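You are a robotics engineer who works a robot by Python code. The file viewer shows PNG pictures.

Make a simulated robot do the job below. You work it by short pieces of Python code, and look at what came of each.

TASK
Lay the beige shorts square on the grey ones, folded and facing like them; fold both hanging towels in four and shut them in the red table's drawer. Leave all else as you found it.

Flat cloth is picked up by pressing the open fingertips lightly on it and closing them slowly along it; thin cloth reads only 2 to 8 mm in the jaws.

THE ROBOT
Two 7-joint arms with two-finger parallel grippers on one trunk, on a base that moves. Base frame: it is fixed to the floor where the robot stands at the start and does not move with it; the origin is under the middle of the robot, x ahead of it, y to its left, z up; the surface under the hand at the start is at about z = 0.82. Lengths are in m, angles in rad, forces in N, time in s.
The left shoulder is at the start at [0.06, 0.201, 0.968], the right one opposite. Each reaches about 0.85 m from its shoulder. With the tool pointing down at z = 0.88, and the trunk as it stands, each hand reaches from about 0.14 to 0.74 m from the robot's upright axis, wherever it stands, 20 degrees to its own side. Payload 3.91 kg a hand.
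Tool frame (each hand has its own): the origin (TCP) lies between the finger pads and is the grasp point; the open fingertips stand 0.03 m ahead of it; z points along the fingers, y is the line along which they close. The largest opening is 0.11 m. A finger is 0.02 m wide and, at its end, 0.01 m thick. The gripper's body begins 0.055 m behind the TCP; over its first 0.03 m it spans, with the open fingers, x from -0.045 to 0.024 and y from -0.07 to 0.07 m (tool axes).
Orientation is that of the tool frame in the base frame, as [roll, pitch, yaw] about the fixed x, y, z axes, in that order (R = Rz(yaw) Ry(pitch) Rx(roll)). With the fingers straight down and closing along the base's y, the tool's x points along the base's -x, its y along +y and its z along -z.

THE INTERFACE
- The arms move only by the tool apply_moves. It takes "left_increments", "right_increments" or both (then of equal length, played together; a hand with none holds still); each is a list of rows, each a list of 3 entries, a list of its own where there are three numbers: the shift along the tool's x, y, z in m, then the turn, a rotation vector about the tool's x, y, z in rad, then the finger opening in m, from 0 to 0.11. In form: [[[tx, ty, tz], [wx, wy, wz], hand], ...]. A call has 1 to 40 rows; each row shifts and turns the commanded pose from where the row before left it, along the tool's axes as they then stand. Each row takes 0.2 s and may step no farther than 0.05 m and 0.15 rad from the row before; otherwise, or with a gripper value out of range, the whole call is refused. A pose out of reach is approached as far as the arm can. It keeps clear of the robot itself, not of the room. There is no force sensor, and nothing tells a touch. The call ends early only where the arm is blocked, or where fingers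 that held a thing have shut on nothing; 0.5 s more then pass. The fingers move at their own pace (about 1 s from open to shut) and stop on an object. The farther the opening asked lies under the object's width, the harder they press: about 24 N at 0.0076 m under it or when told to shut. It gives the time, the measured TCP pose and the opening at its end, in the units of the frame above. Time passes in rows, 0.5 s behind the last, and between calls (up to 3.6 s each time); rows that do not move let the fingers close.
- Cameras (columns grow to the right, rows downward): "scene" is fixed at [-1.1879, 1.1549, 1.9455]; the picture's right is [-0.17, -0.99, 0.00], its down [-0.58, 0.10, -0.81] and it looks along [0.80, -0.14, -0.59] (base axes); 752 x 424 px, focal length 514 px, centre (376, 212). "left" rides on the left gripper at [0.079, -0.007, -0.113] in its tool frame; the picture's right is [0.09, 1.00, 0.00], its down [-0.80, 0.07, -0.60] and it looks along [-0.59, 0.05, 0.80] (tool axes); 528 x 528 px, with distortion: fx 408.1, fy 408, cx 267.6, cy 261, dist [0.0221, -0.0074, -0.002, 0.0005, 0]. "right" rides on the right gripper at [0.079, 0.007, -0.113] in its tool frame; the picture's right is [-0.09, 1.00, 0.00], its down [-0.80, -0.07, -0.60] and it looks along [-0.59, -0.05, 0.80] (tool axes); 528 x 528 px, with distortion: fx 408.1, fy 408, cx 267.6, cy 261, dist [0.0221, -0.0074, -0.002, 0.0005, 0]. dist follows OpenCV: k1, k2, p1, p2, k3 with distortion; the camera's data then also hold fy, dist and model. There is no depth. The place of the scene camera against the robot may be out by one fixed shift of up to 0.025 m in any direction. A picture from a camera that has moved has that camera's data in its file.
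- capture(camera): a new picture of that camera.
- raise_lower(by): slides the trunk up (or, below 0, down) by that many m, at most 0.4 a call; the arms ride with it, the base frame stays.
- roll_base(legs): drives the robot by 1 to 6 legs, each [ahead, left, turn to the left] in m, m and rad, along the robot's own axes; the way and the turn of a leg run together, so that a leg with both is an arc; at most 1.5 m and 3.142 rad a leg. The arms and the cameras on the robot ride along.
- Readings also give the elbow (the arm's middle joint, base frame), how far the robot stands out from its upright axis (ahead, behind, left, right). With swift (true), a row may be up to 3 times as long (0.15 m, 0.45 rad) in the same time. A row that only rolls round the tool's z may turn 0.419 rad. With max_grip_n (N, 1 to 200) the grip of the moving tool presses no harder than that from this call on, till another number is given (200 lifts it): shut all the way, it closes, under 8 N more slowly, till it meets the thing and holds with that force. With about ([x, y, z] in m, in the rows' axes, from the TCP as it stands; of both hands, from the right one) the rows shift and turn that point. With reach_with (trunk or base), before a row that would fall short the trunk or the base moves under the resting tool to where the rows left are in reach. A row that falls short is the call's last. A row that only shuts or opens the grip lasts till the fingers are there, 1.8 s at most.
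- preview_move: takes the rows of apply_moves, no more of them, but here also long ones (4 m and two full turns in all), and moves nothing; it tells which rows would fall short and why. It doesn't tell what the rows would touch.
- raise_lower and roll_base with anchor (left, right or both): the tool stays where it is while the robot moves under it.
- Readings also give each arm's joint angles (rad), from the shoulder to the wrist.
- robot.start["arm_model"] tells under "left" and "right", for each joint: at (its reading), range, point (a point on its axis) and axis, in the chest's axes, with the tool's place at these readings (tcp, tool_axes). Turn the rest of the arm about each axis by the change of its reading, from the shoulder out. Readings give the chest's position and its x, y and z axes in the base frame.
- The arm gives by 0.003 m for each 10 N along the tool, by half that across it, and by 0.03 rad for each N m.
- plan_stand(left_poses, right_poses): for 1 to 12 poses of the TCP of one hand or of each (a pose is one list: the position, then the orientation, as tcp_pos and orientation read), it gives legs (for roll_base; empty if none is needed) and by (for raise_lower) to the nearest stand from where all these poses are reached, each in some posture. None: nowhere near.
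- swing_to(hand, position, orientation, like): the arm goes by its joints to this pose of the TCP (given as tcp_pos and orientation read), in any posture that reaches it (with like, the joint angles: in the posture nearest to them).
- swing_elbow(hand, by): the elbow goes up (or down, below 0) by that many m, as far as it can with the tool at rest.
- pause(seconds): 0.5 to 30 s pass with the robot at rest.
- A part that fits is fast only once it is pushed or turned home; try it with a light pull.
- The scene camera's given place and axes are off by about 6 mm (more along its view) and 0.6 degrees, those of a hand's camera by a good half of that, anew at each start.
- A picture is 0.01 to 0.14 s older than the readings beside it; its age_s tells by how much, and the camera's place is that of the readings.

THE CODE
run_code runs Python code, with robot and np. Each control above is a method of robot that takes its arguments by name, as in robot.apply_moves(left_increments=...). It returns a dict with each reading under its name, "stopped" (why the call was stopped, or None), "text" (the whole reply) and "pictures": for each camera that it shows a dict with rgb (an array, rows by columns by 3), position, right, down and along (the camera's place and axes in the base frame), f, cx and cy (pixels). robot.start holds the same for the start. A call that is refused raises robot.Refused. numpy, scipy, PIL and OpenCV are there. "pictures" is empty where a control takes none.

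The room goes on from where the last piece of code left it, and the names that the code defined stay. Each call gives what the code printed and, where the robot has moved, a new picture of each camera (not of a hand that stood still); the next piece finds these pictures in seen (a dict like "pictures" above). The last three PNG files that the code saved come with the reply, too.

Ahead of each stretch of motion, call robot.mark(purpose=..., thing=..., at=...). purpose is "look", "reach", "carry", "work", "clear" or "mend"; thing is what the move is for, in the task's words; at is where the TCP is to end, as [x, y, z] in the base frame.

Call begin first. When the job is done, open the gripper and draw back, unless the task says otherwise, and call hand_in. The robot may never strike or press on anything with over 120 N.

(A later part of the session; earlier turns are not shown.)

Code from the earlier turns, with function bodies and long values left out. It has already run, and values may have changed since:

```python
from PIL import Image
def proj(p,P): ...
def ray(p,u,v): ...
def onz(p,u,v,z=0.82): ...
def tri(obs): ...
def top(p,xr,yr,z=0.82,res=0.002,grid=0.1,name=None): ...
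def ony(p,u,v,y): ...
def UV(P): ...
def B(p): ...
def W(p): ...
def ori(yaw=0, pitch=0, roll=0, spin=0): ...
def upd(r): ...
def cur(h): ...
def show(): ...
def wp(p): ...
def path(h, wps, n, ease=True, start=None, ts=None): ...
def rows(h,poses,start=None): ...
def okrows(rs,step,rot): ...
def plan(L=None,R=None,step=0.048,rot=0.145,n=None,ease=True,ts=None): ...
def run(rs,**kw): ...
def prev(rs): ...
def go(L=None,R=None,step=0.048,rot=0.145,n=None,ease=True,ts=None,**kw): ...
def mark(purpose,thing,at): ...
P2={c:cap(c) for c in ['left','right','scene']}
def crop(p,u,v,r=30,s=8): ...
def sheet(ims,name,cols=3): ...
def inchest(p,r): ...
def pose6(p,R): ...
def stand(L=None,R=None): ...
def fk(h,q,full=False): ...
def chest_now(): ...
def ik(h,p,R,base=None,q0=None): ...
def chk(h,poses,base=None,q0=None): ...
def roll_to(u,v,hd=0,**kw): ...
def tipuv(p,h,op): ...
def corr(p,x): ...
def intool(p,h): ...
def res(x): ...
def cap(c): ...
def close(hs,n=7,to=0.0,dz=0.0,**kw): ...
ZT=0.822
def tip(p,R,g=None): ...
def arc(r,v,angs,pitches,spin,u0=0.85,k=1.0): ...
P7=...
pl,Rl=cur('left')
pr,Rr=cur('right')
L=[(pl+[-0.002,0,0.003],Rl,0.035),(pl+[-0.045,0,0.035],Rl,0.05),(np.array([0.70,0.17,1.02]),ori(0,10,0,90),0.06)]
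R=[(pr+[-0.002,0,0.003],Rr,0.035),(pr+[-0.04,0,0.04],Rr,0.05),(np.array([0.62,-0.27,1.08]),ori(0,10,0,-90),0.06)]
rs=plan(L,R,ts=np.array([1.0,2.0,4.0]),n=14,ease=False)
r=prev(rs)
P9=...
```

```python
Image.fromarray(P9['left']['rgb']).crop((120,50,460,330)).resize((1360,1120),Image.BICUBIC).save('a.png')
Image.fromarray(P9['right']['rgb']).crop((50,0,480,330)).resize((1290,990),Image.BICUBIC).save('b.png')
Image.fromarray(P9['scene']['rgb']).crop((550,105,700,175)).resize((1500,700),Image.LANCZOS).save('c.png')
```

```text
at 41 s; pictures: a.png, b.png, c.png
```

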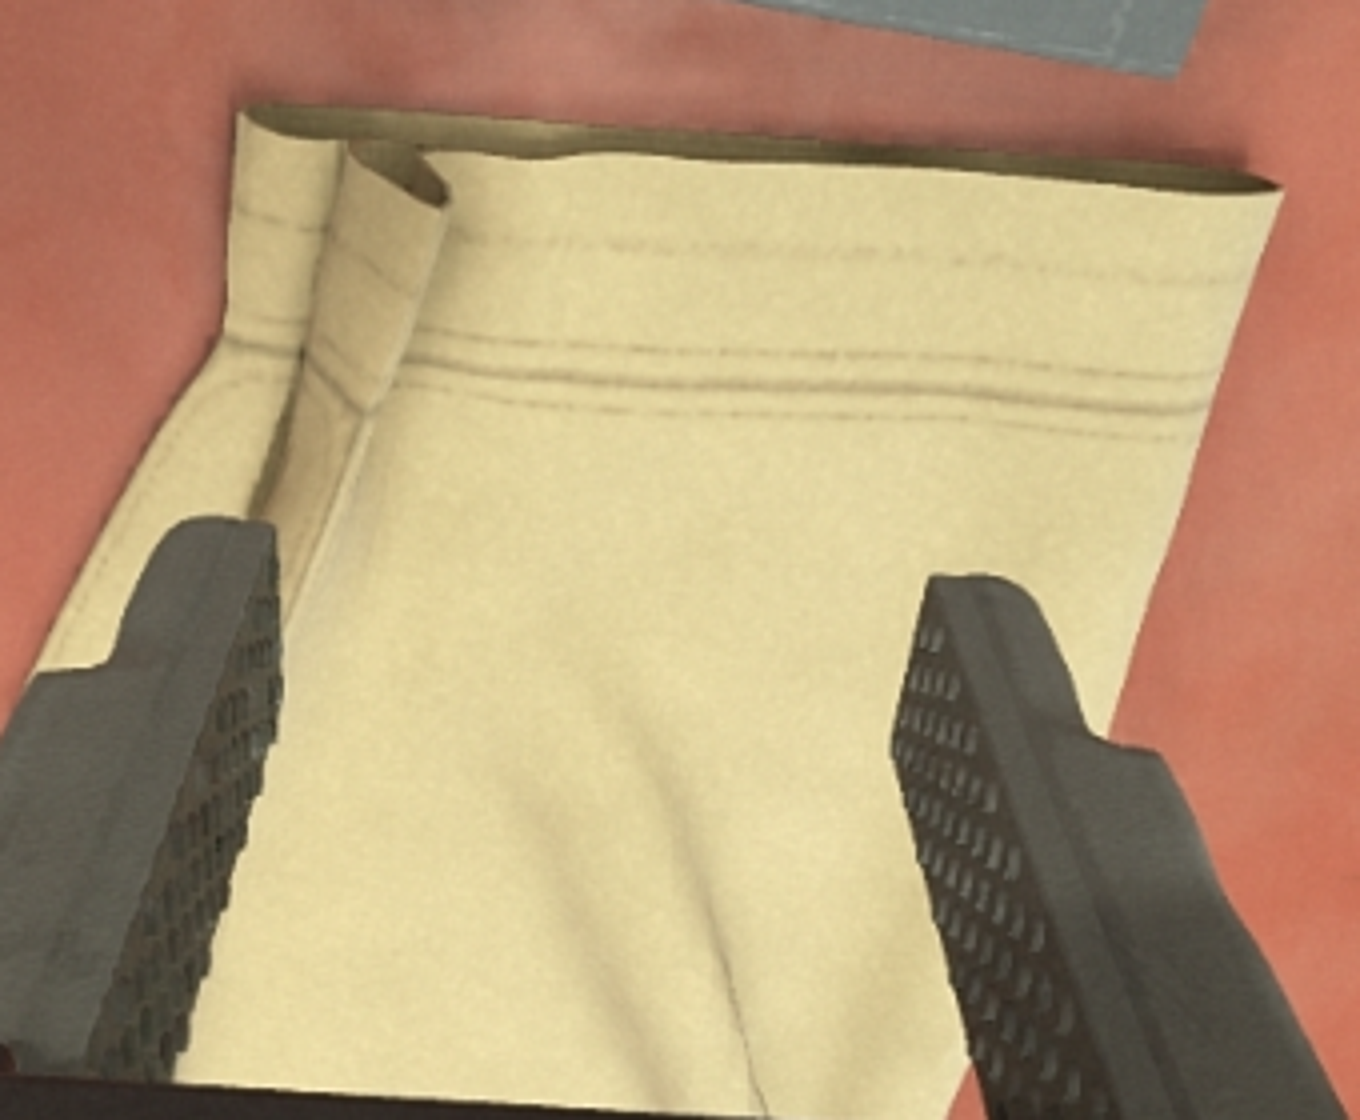

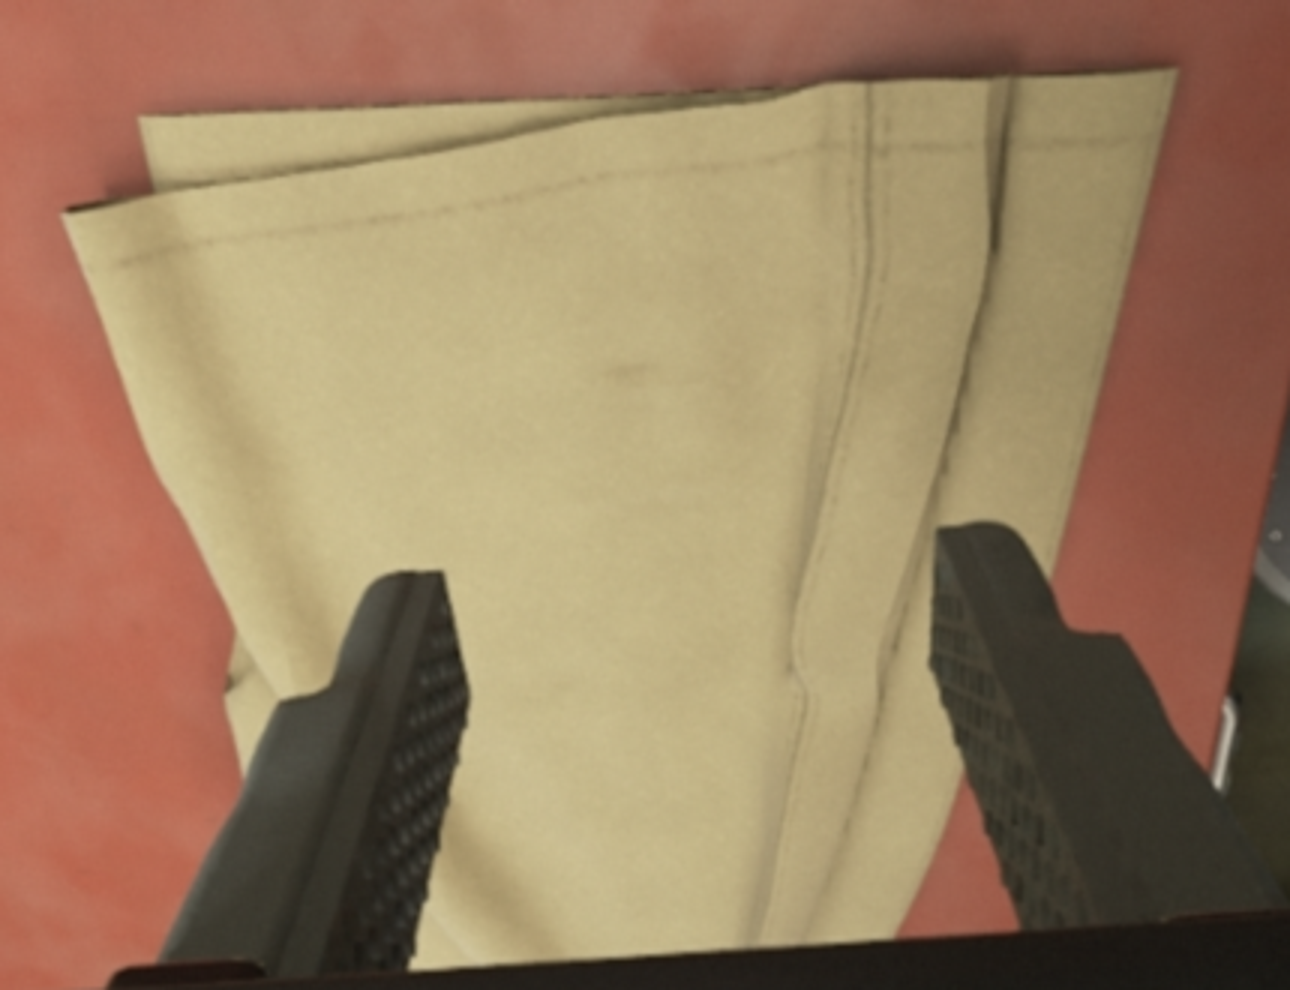

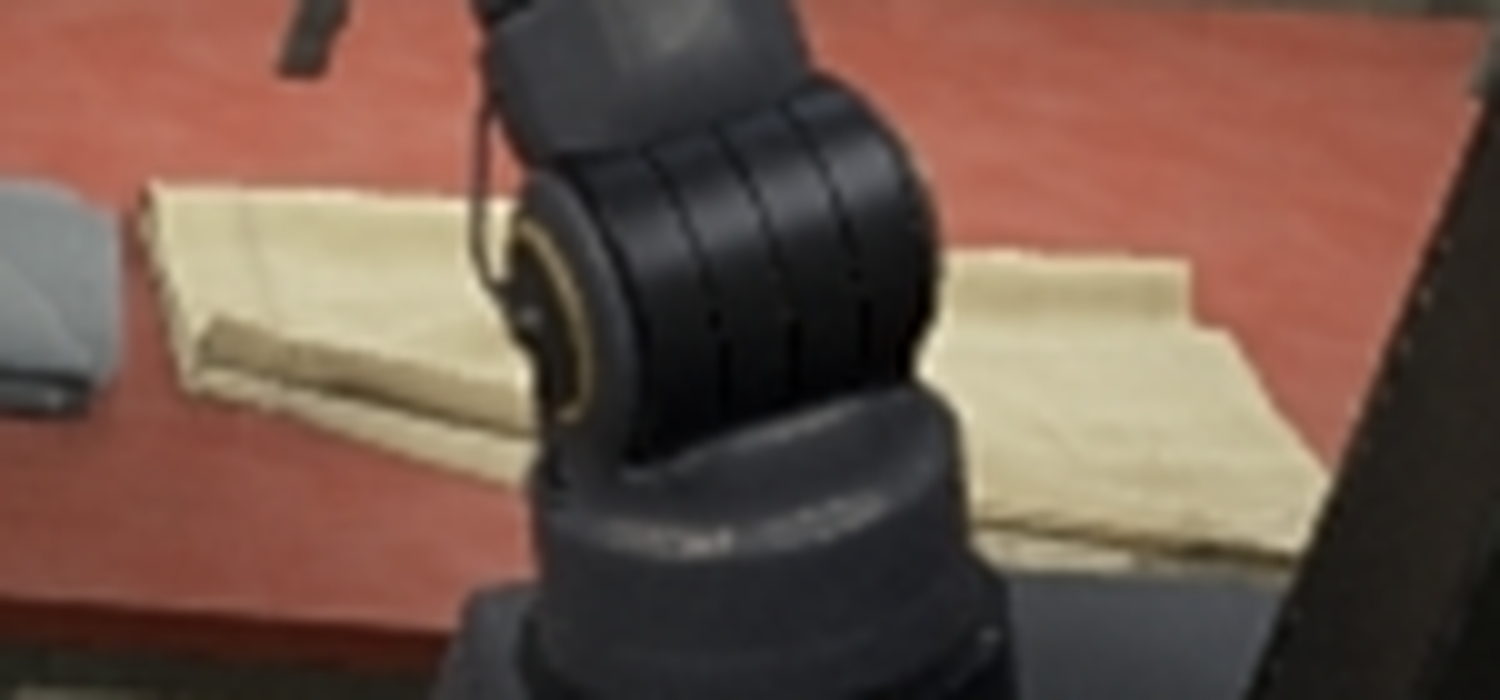

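```python
Rp=ori(0,0,0,-45)
L=[([0.74,0.30,1.08],ori(0,5,0,90)),([0.76,0.36,1.10],ori(0,0,-10,90))]
R=[([0.68,0.0,0.98],ori(0,5,0,-60),0.02),tip([0.735,0.145,0.875],Rp,0.0),tip([0.733,0.148,0.842],Rp,0.0)]
rs=plan(L,R,step=0.045); print(len(rs['left']))
r=prev(rs)
if 'every row' in r['text']:
    mark('mend','beige shorts',R[-1][0]); run(rs); show()
    R=[tip([0.70,0.135,0.838],Rp),tip([0.668,0.07,0.836],Rp),tip([0.637,0.0,0.835],Rp),tip([0.625,-0.05,0.835],Rp)]
    mark('mend','beige shorts',R[-1][0]); go(R=R,step=0.02); show()
    P10={c:cap(c) for c in ['left','right','scene']}
    top(P10['left'],(0.45,1.1),(-0.4,0.35),z=0.83,name='a.png',res=0.0008,grid=0.05)
```

```text
16
right hand would fall short: row 13, 14, 16 (row 13: joint 4 at its end (1 is at the shoulder); short by 0.015 m and 0.017 rad; no clear posture reaches the last pose from here; it does with the base 0.071 m ahead and 0.071 to the left; it does with the tool turned by [0.244, -0.471, 0.0] rad about the base axes; with reach_with the robot looks for a place from which the rows are in reach)
at 41 s; pictures: scene
```

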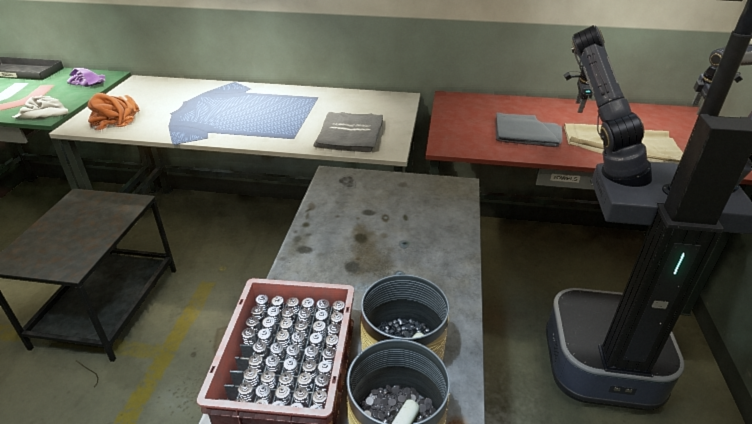

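```python
mark('reach','beige shorts',[0.733,0.148,0.872])
roll_to(0.25,0.12,0); show()
L=[([0.82,0.38,1.10],ori(0,0,-12,90))]
R=[tip([0.737,0.12,0.93],Rp,0.01),tip([0.735,0.145,0.875],Rp,0.0),tip([0.733,0.148,0.842],Rp,0.0)]
rs=plan(L,R,step=0.045); print(len(rs['left']))
r=prev(rs)
if 'every row' in r['text']:
    mark('mend','beige shorts',R[-1][0]); run(rs); show()
    R=[tip([0.70,0.135,0.838],Rp),tip([0.668,0.07,0.836],Rp),tip([0.637,0.0,0.835],Rp),tip([0.625,-0.05,0.835],Rp)]
    mark('mend','beige shorts',R[-1][0]); go(R=R,step=0.02); show()
    P10={c:cap(c) for c in ['left','right','scene']}
    top(P10['left'],(0.45,1.1),(-0.4,0.35),z=0.83,name='a.png',res=0.0008,grid=0.05)
```

```text
left [0.8269 0.3432 1.02  ] z [ 0.18  0.   -0.98] y [0.98 0.   0.18] open 0.0598 q [0.185, 0.71, 0.305, 1.47, -0.709, 0.932, -1.147] elb [0.53 0.44 1.37]
right [ 0.7464 -0.095   1.0806] z [ 0.17 -0.01 -0.98] y [-0.98  0.   -0.17] open 0.0605 q [0.414, 0.497, 0.691, 1.735, -0.817, 1.059, -0.967] elb [ 0.46 -0.25  1.4 ]
base [0.255 0.115] -0.0 trunk [-0.583, 0.007] out [0.62, 0.29, 0.4, 0.44] t 43.6
10
every row is in reach
left [0.8204 0.3808 1.0995] z [ 0.   -0.21 -0.98] y [1. 0. 0.] open 0.0598 q [0.33, 0.681, 0.442, 1.185, -0.424, 1.346, -1.447] elb [0.51 0.47 1.36]
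right [0.7331 0.1486 0.8714] z [ 0. -0. -1.] y [-0.71  0.7  -0.  ] open 0.0 q [-0.199, 1.197, 0.368, 1.478, -0.932, 0.887, 0.321] elb [ 0.62 -0.07  1.27]
base [0.255 0.115] -0.0 trunk [-0.583, 0.007] out [0.62, 0.29, 0.43, 0.29] t 46.5
left [0.8204 0.3801 1.0996] z [ 0.   -0.21 -0.98] y [1. 0. 0.] open 0.0598 q [0.33, 0.682, 0.442, 1.185, -0.424, 1.342, -1.447] elb [0.52 0.47 1.36]
right [ 0.6242 -0.0511  0.865 ] z [ 0.    0.01 -1.  ] y [-0.7   0.71  0.  ] open 0.0 q [0.105, 0.826, 0.143, 2.122, -1.194, 0.487, 0.36] elb [ 0.56 -0.19  1.35]
base [0.255 0.115] -0.0 trunk [-0.583, 0.007] out [0.62, 0.29, 0.43, 0.37] t 50.2
at 50 s; pictures: scene, right, left, a.png
```

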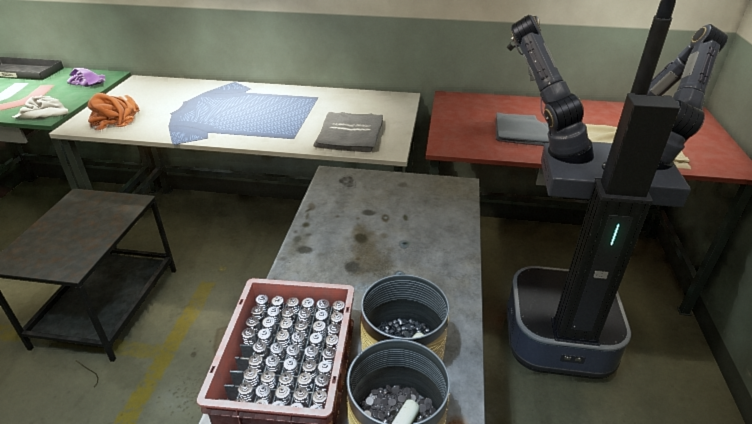

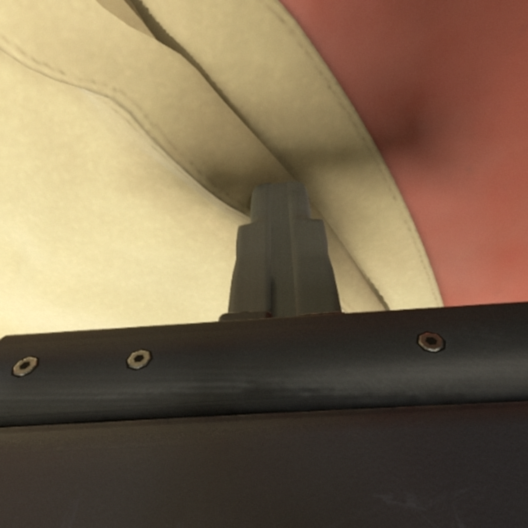

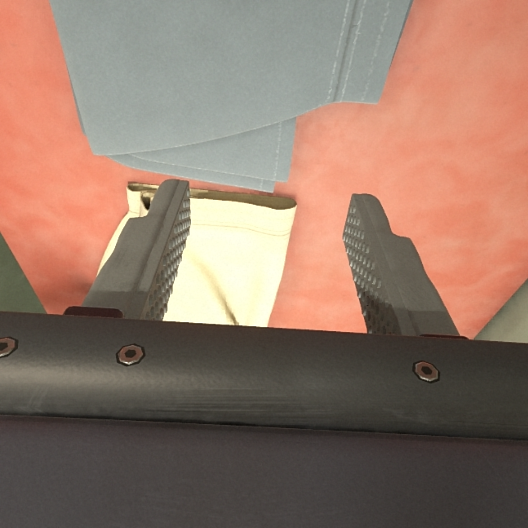

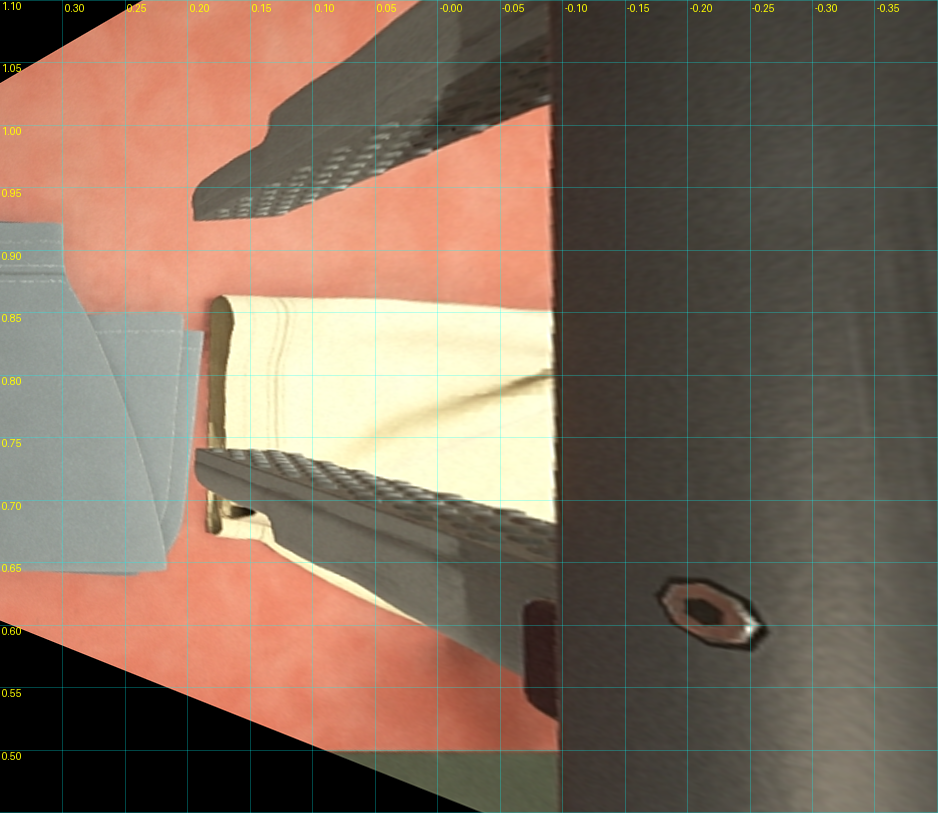

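```python
Image.fromarray(P10['left']['rgb']).crop((80,140,330,330)).resize((1250,950),Image.BICUBIC).point(lambda v:int(255*(v/255)**2.0)).save('a.png')
top(P10['right'],(0.5,0.8),(-0.2,0.15),z=0.832,name='b.png',res=0.0004,grid=0.02)
print('lip notch edge',tri([(P9['right'],50+795/3,668/3),(P10['right'],112,95)]))
print('waist fold',tri([(P9['left'],440.5,97.5),(P10['left'],296,206)]))
print('waist near corner',tri([(P9['left'],180,77),(P10['left'],128,184),(P7['left'],27,107)]))
print('grey low hem',tri([(P9['left'],415,69),(P10['left'],274,192),(P2['left'],139.5,161.5)]))
print('grey waist outer',tri([(P10['left'],378,103),(P2['left'],244,237.5)]))
```

```text
lip notch edge (array([ 0.63300057, -0.12140213,  0.8241566 ]), [0.0003865434004464168, 0.00038654340044658853])
waist fold (array([0.86360158, 0.17460643, 0.83547843]), [0.00028081488035810727, 0.0002808148803579944])
waist near corner (array([0.6729263 , 0.17838443, 0.82605383]), [0.00013618662211113133, 0.00026026618984880957, 0.00018899429927483546])
grey low hem (array([0.83649837, 0.19284902, 0.83616158]), [0.00017922441827880066, 7.599950786631378e-05, 0.0002342933613502251])
grey waist outer (array([0.9183862 , 0.30720519, 0.84365723]), [0.00046632355894858543, 0.0004663235589483777])
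at 50 s; pictures: a.png, b.png
```

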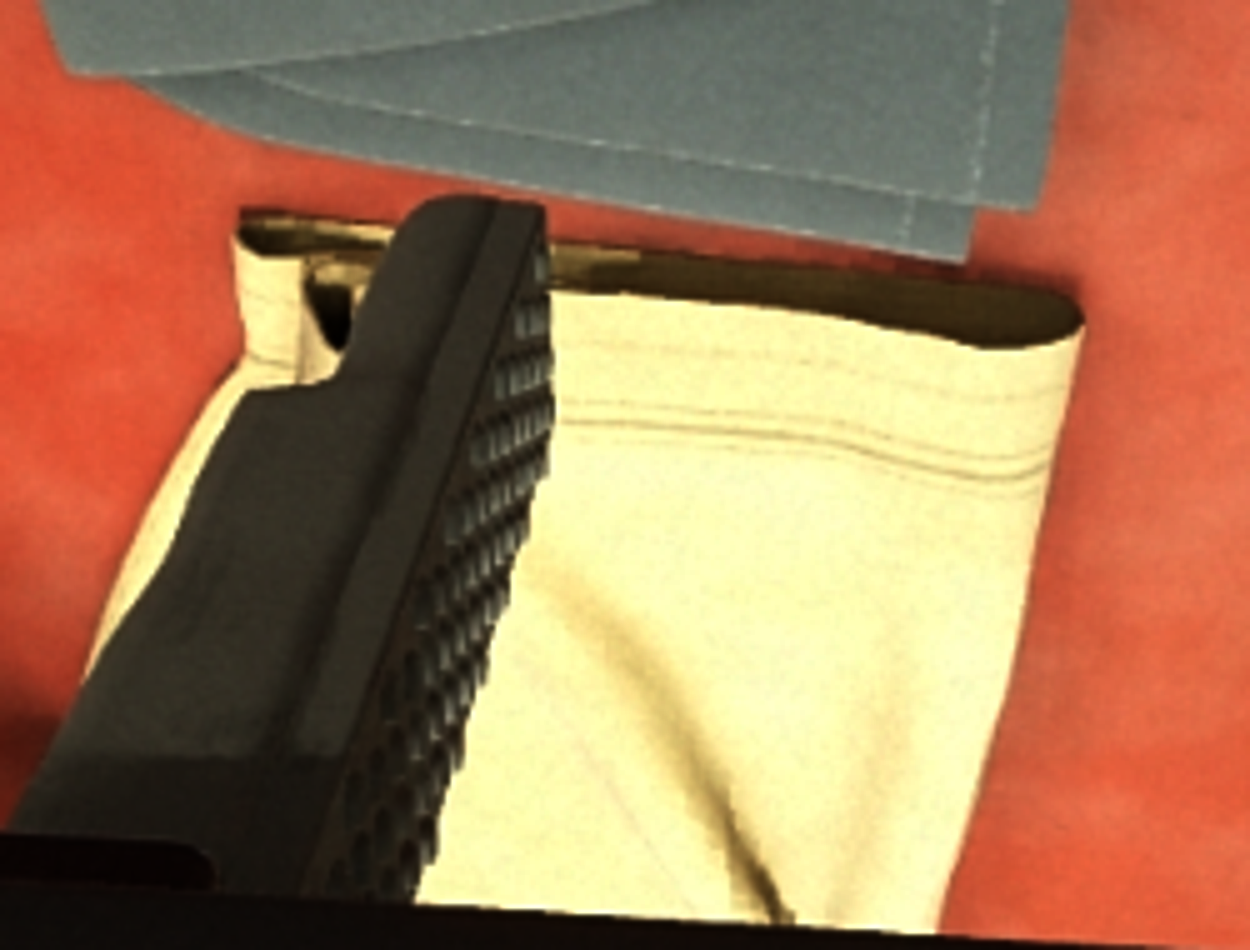

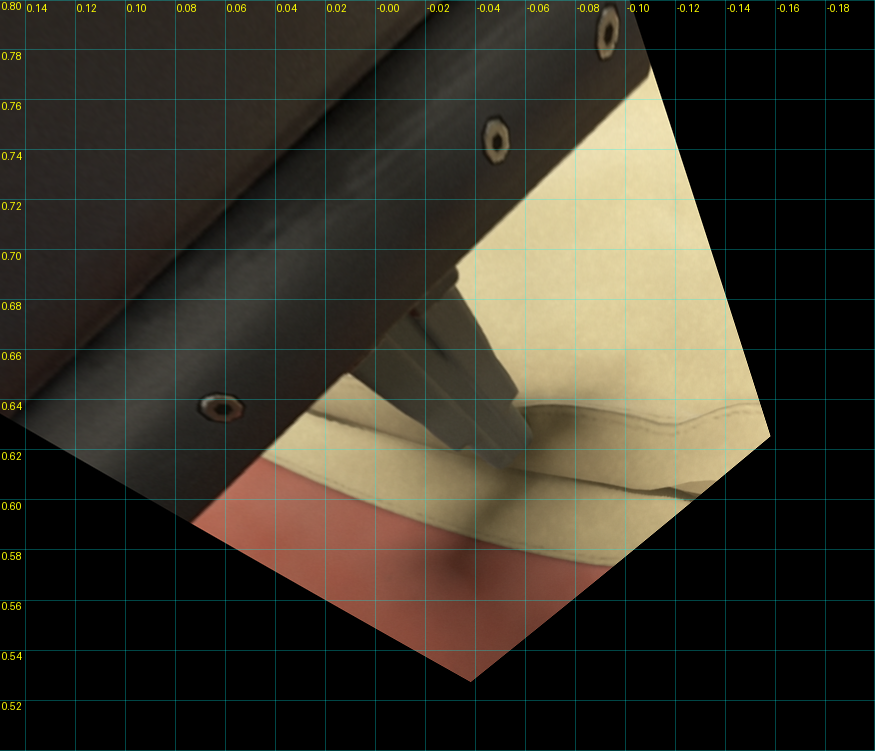

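```python
R=[tip([0.628,-0.05,0.8255],Rp)]
mark('mend','beige shorts',[0.575,-0.04,0.856]); go(R=R,step=0.01); show()
pr,_=cur('right')
go(R=[(pr+[-0.028,0.007,0],Rp)],step=0.008); show()
p=cap('right'); top(p,(0.5,0.8),(-0.2,0.15),z=0.826,name='b.png',res=0.0004,grid=0.02)
```

```text
left [0.8205 0.3802 1.0999] z [ 0.   -0.21 -0.98] y [1. 0. 0.] open 0.0598 q [0.33, 0.682, 0.442, 1.185, -0.424, 1.344, -1.447] elb [0.52 0.47 1.36]
right [ 0.6283 -0.0496  0.8557] z [ 0. -0. -1.] y [-0.71  0.7  -0.  ] open 0.0 q [0.089, 0.86, 0.126, 2.1, -1.216, 0.48, 0.377] elb [ 0.57 -0.18  1.34]
base [0.255 0.115] -0.0 trunk [-0.583, 0.007] out [0.62, 0.29, 0.43, 0.37] t 51.6
left [0.8205 0.3805 1.1   ] z [ 0.   -0.21 -0.98] y [1. 0. 0.] open 0.0598 q [0.33, 0.682, 0.442, 1.183, -0.424, 1.346, -1.447] elb [0.51 0.47 1.36]
right [ 0.6    -0.0422  0.8553] z [-0. -0. -1.] y [-0.71  0.71  0.  ] open 0.0 q [0.042, 0.852, 0.096, 2.19, -1.326, 0.436, 0.539] elb [ 0.57 -0.17  1.34]
base [0.255 0.115] -0.0 trunk [-0.583, 0.007] out [0.62, 0.29, 0.43, 0.36] t 53.1
at 53 s; pictures: scene, right, b.png
```

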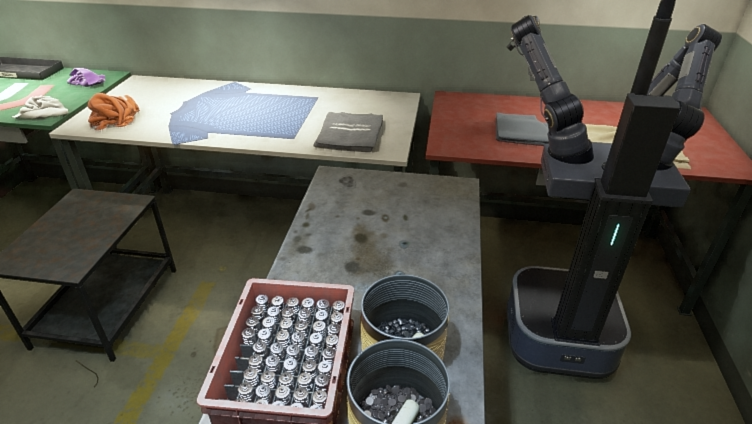

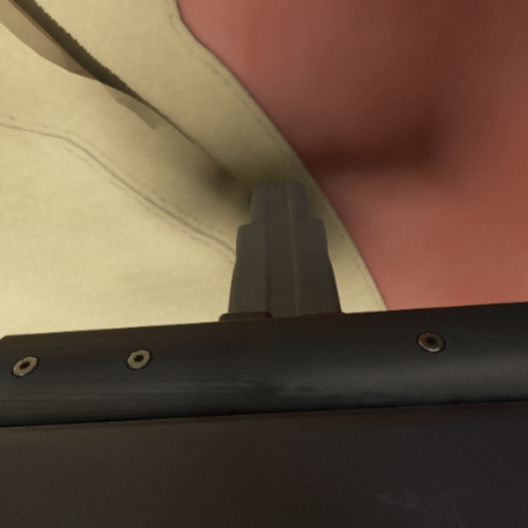

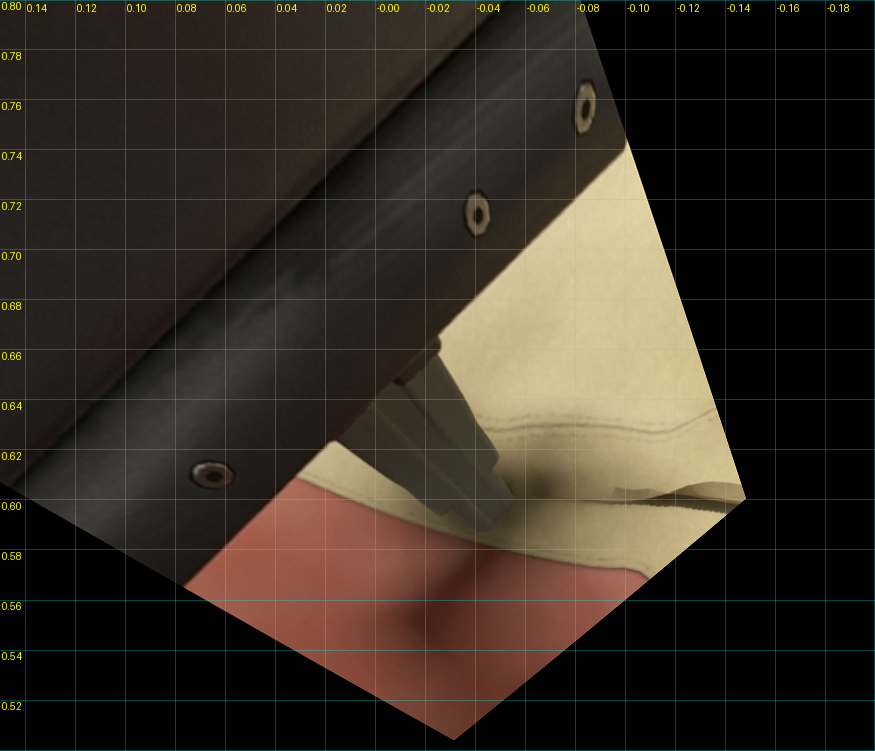

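```python
R=[tip([0.61,-0.03,0.85],Rp),tip([0.68,0.08,0.90],Rp),tip([0.728,0.148,0.885],Rp)]
mark('mend','beige shorts',R[-1][0]); go(R=R,step=0.04); show()
p=cap('right');P11={'right':p}; top(p,(0.55,0.9),(-0.1,0.3),z=0.826,name='b.png',res=0.0004,grid=0.02)
```

```text
left [0.8205 0.3809 1.0998] z [ 0.   -0.21 -0.98] y [1. 0. 0.] open 0.0598 q [0.33, 0.681, 0.442, 1.185, -0.424, 1.346, -1.447] elb [0.51 0.47 1.36]
right [0.7284 0.1484 0.9151] z [-0. -0. -1.] y [-0.71  0.71  0.  ] open 0.0 q [-0.215, 1.101, 0.393, 1.508, -0.864, 0.949, 0.297] elb [ 0.61 -0.08  1.3 ]
base [0.255 0.115] -0.0 trunk [-0.583, 0.007] out [0.62, 0.29, 0.43, 0.29] t 55.7
at 56 s; pictures: scene, right, b.png
```

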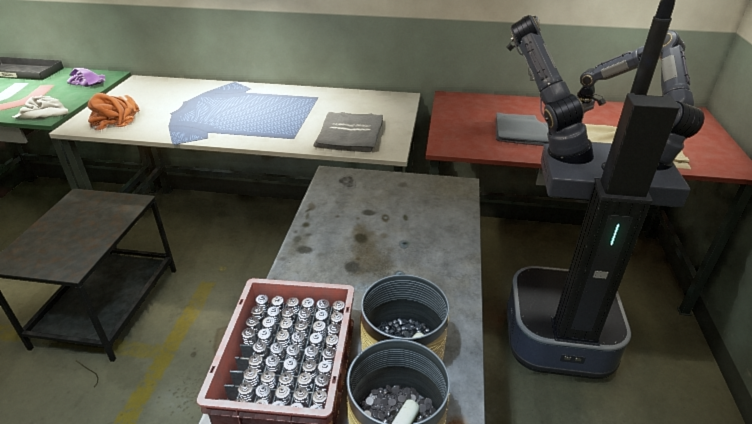

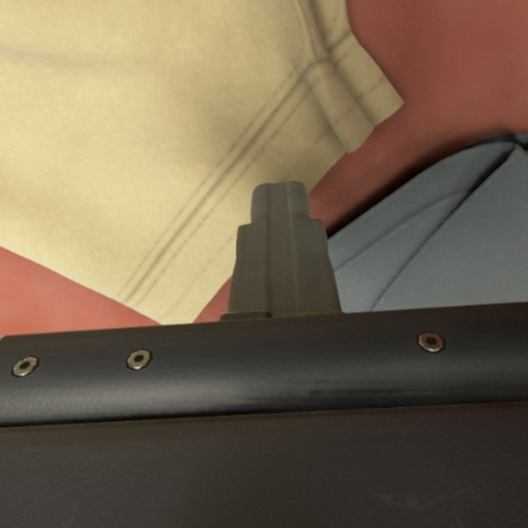

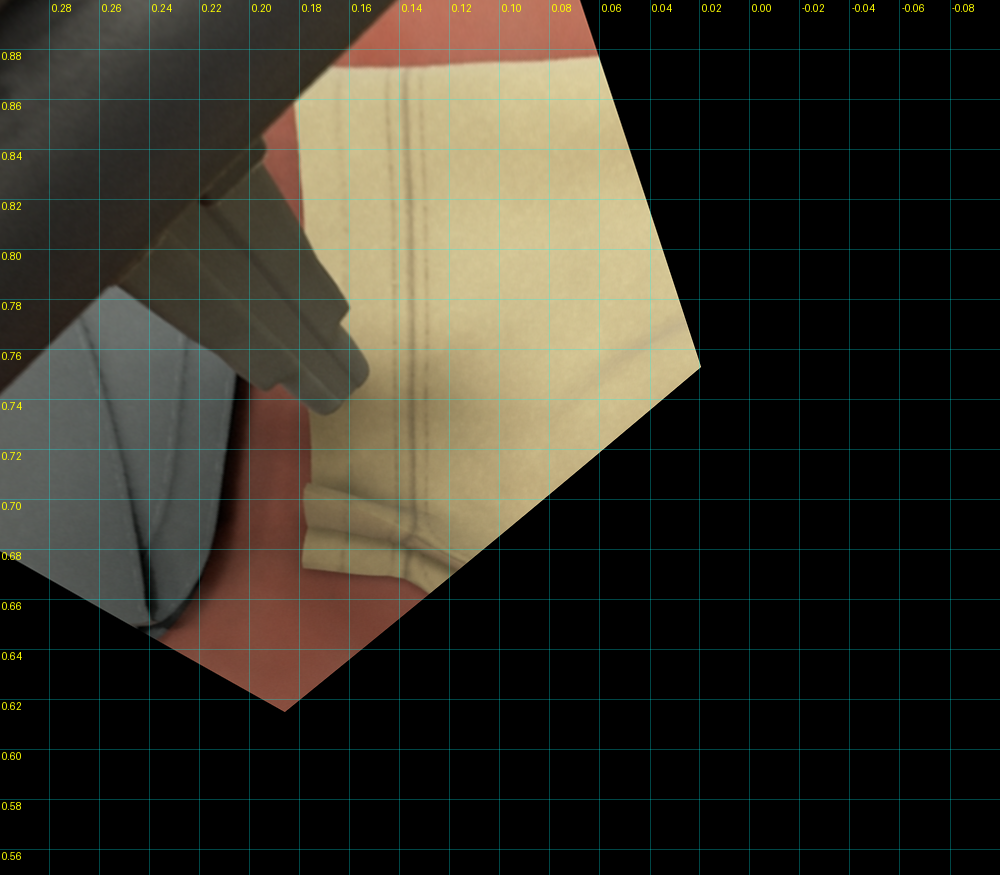

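```python
R=[tip([0.725,0.146,0.84],Rp),tip([0.712,0.143,0.829],Rp),tip([0.68,0.135,0.8275],Rp),tip([0.655,0.095,0.8265],Rp),tip([0.632,0.05,0.826],Rp)]
mark('mend','beige shorts',R[-1][0]); go(R=R,step=0.018); show()
p=cap('right'); top(p,(0.5,0.85),(-0.15,0.25),z=0.826,name='b.png',res=0.0004,grid=0.02)
p=cap('left');Image.fromarray(p['rgb']).crop((60,140,330,330)).resize((1350,950),Image.BICUBIC).point(lambda v:int(255*(v/255)**2.0)).save('a.png')
```

```text
left [0.8205 0.3808 1.1003] z [ 0.   -0.21 -0.98] y [1. 0. 0.] open 0.0598 q [0.33, 0.682, 0.442, 1.185, -0.424, 1.344, -1.447] elb [0.52 0.47 1.36]
right [0.6315 0.0497 0.8568] z [ 0.    0.01 -1.  ] y [-0.71  0.71  0.01] open 0.0 q [-0.15, 0.979, 0.171, 2.009, -1.129, 0.525, 0.552] elb [ 0.59 -0.11  1.33]
base [0.255 0.115] -0.0 trunk [-0.583, 0.007] out [0.62, 0.29, 0.43, 0.3] t 59.2
at 59 s; pictures: scene, right, b.png, a.png
```

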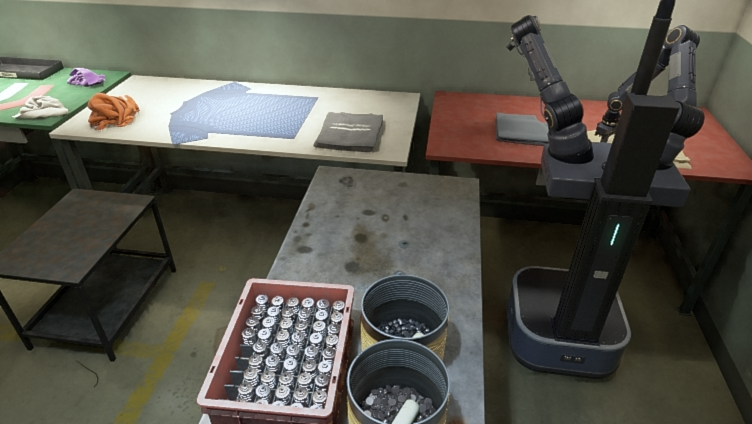

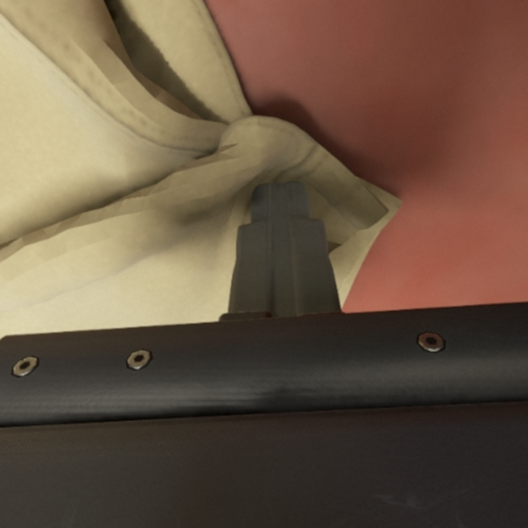

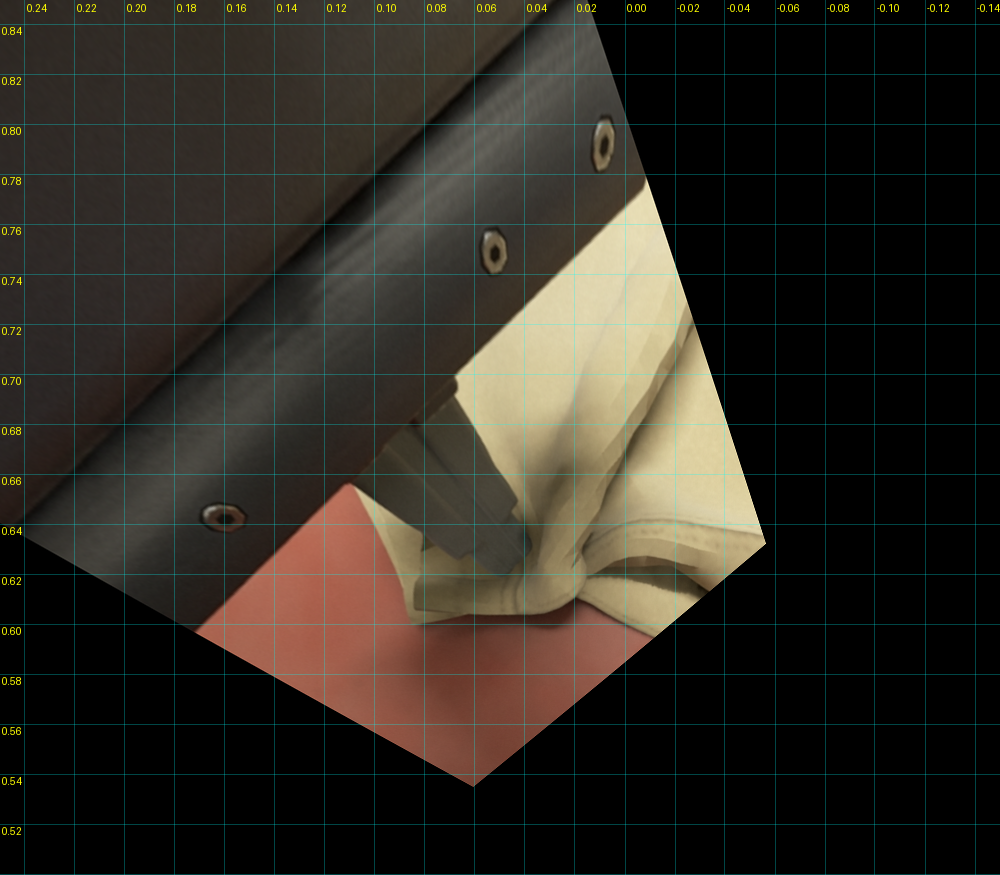

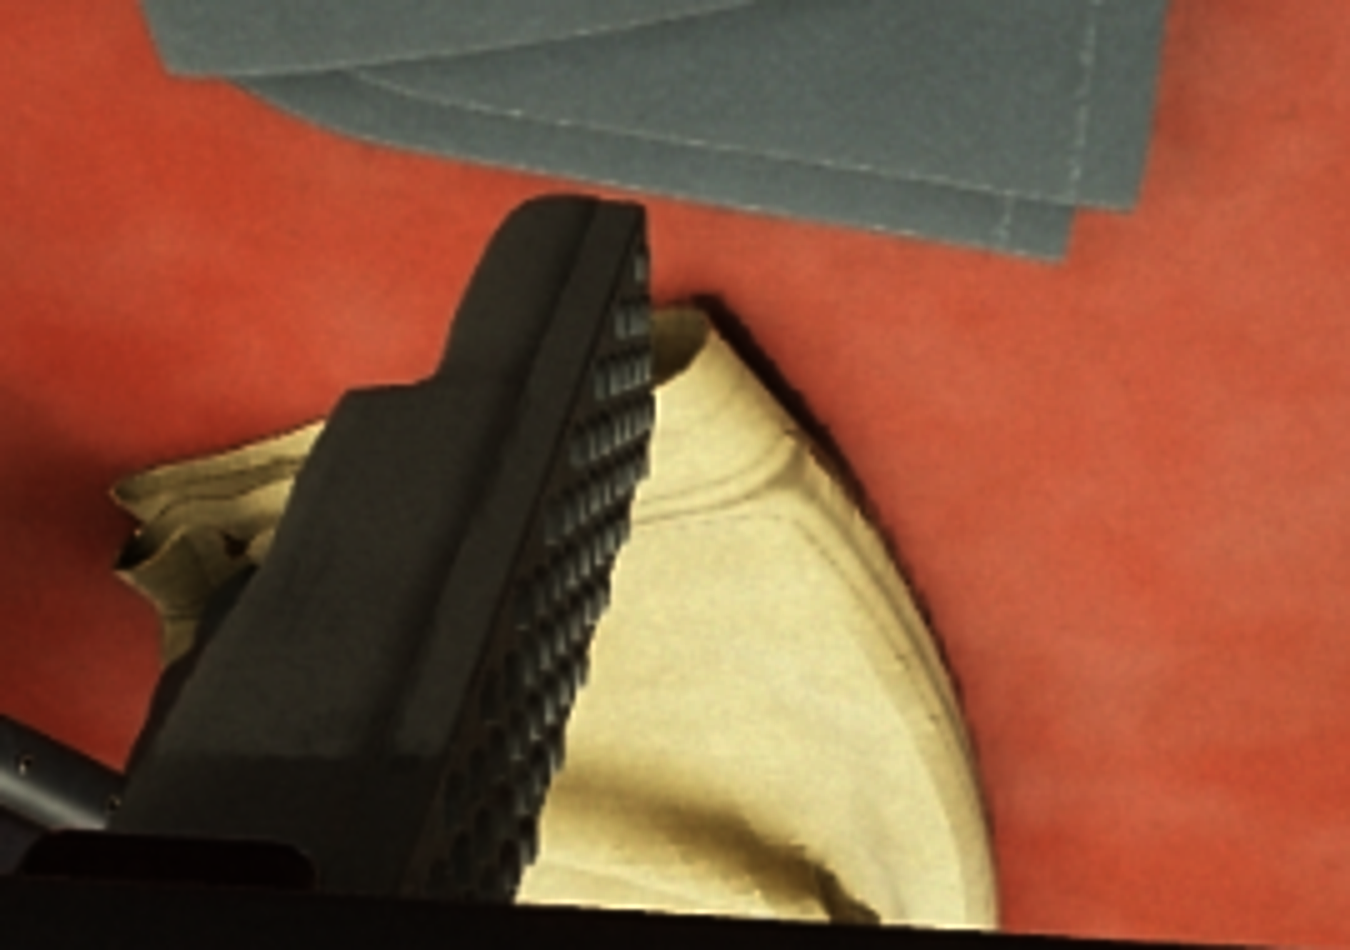

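```python
R=[tip([0.634,0.056,0.8248],Rp),tip([0.655,0.095,0.8248],Rp),tip([0.678,0.128,0.8248],Rp)]
mark('mend','beige shorts',R[-1][0]); go(R=R,step=0.018); show()
p=cap('right'); top(p,(0.5,0.85),(-0.15,0.25),z=0.826,name='b.png',res=0.0004,grid=0.02)
p=cap('left');Image.fromarray(p['rgb']).crop((60,140,330,330)).resize((1350,950),Image.BICUBIC).point(lambda v:int(255*(v/255)**2.0)).save('a.png')
```

```text
left [0.8203 0.3806 1.0998] z [ 0.   -0.21 -0.98] y [1. 0. 0.] open 0.0598 q [0.33, 0.684, 0.442, 1.185, -0.424, 1.344, -1.447] elb [0.52 0.47 1.36]
right [0.6786 0.1261 0.8558] z [-0.   -0.01 -1.  ] y [-0.7   0.71 -0.01] open 0.0 q [-0.234, 1.136, 0.272, 1.705, -0.972, 0.726, 0.464] elb [ 0.61 -0.07  1.3 ]
base [0.255 0.115] -0.0 trunk [-0.583, 0.007] out [0.62, 0.29, 0.43, 0.29] t 60.9
at 61 s; pictures: scene, right, b.png, a.png
```

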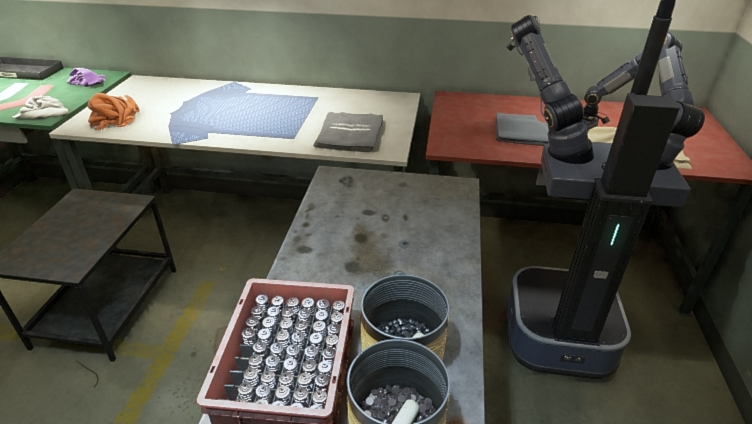

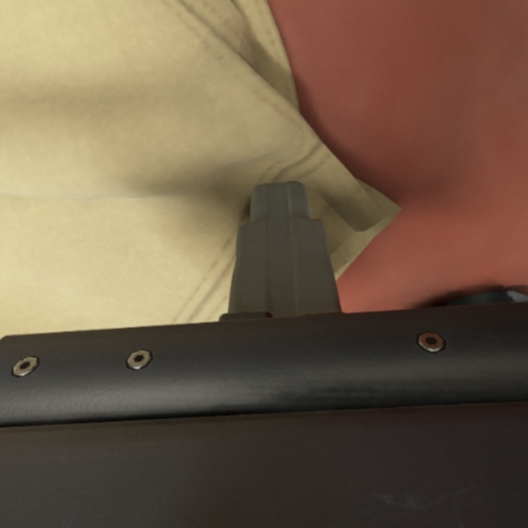

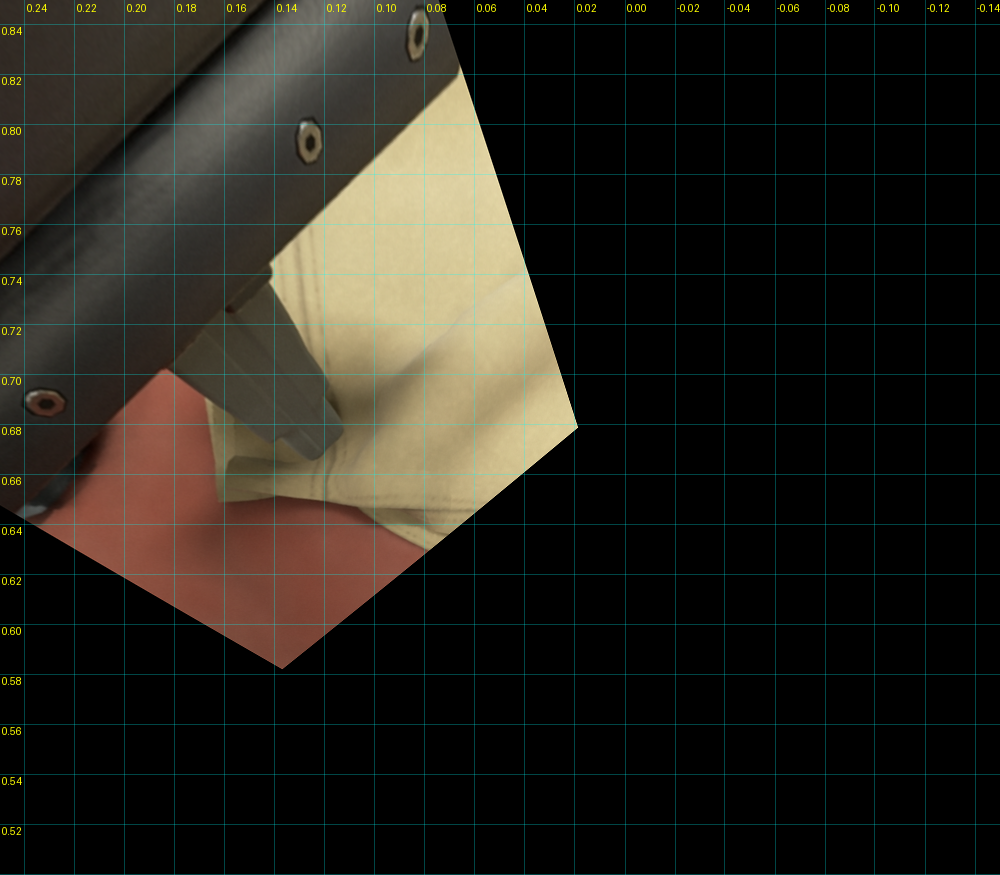

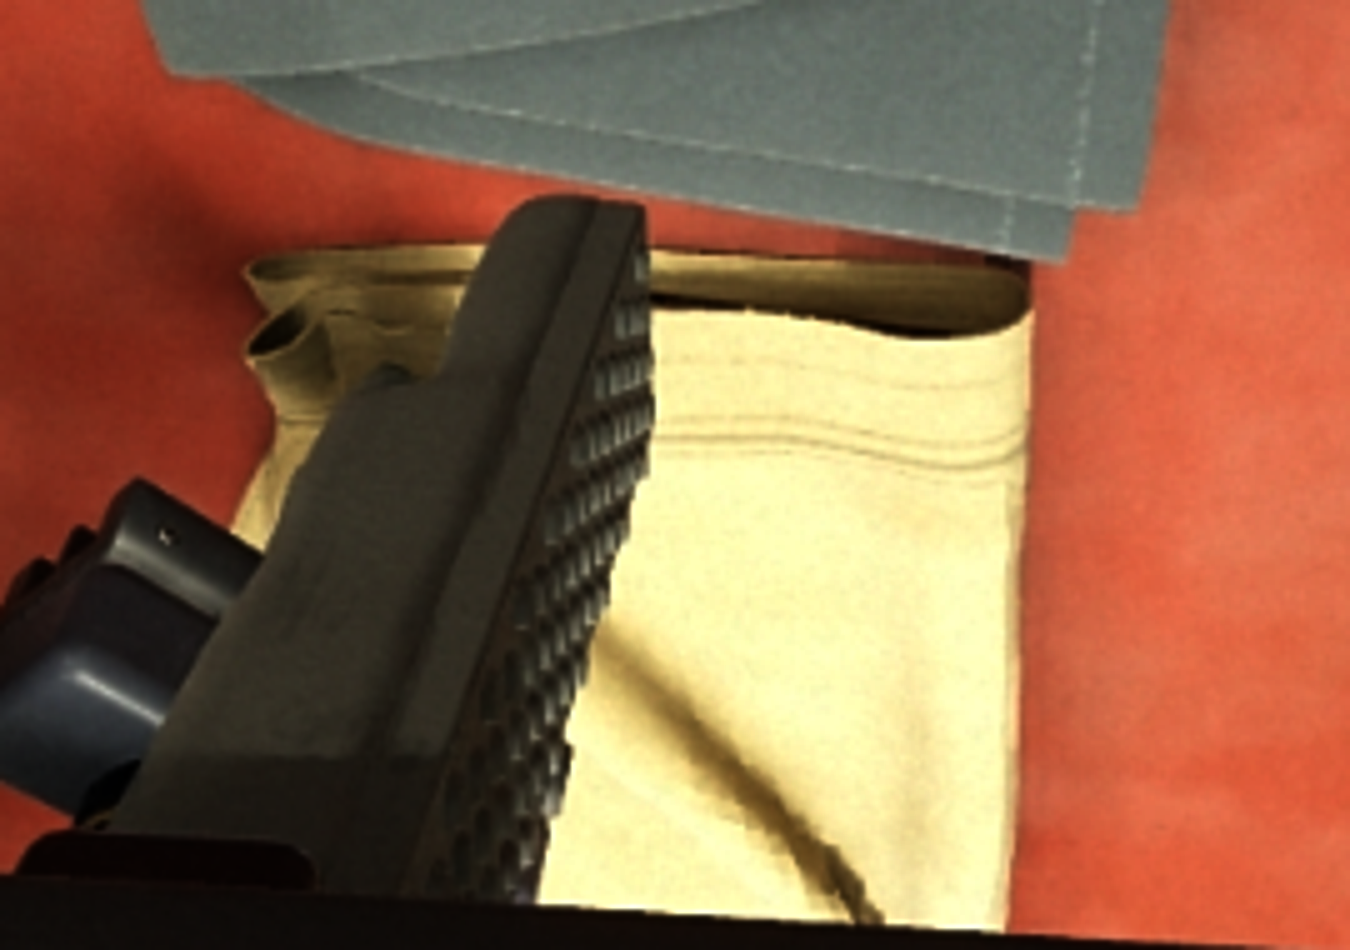

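```python
pr,_=cur('right')
R=[(pr+[-0.003,0,0.02],Rp,0.0),([0.672,0.142,0.91],ori(0,0,0,0),0.042)]
L=[([0.835,0.25,1.0],ori(0,0,-4,150),0.045),([0.83,0.158,0.92],ori(0,0,0,180),0.042)]
rs=plan(L,R,step=0.04); print(len(rs['left']))
r=prev(rs)
if 'every row' in r['text']:
    mark('reach','beige shorts',[0.672,0.142,0.852]); run(rs); show()
    P12={c:cap(c) for c in ['left','right','scene']}
    top(P12['left'],(0.55,0.95),(-0.05,0.35),z=0.83,name='a.png',res=0.0004,grid=0.02)
    top(P12['right'],(0.55,0.95),(-0.05,0.35),z=0.83,name='b.png',res=0.0004,grid=0.02)
```

```text
14
every row is in reach
left [0.8292 0.158  0.92  ] z [-0.  0. -1.] y [ 0. -1. -0.] open 0.0416 q [-0.016, 1.189, 0.499, 1.192, -0.918, 1.131, -2.353] elb [0.63 0.36 1.26]
right [0.6721 0.143  0.9078] z [ 0.    0.01 -1.  ] y [-0.    1.    0.01] open 0.0419 q [-0.379, 1.005, 0.188, 1.733, -0.742, 0.724, 1.127] elb [ 0.58 -0.05  1.35]
base [0.255 0.115] -0.0 trunk [-0.583, 0.007] out [0.68, 0.29, 0.32, 0.29] t 68.2
at 68 s; pictures: scene, right, left, a.png, b.png
```

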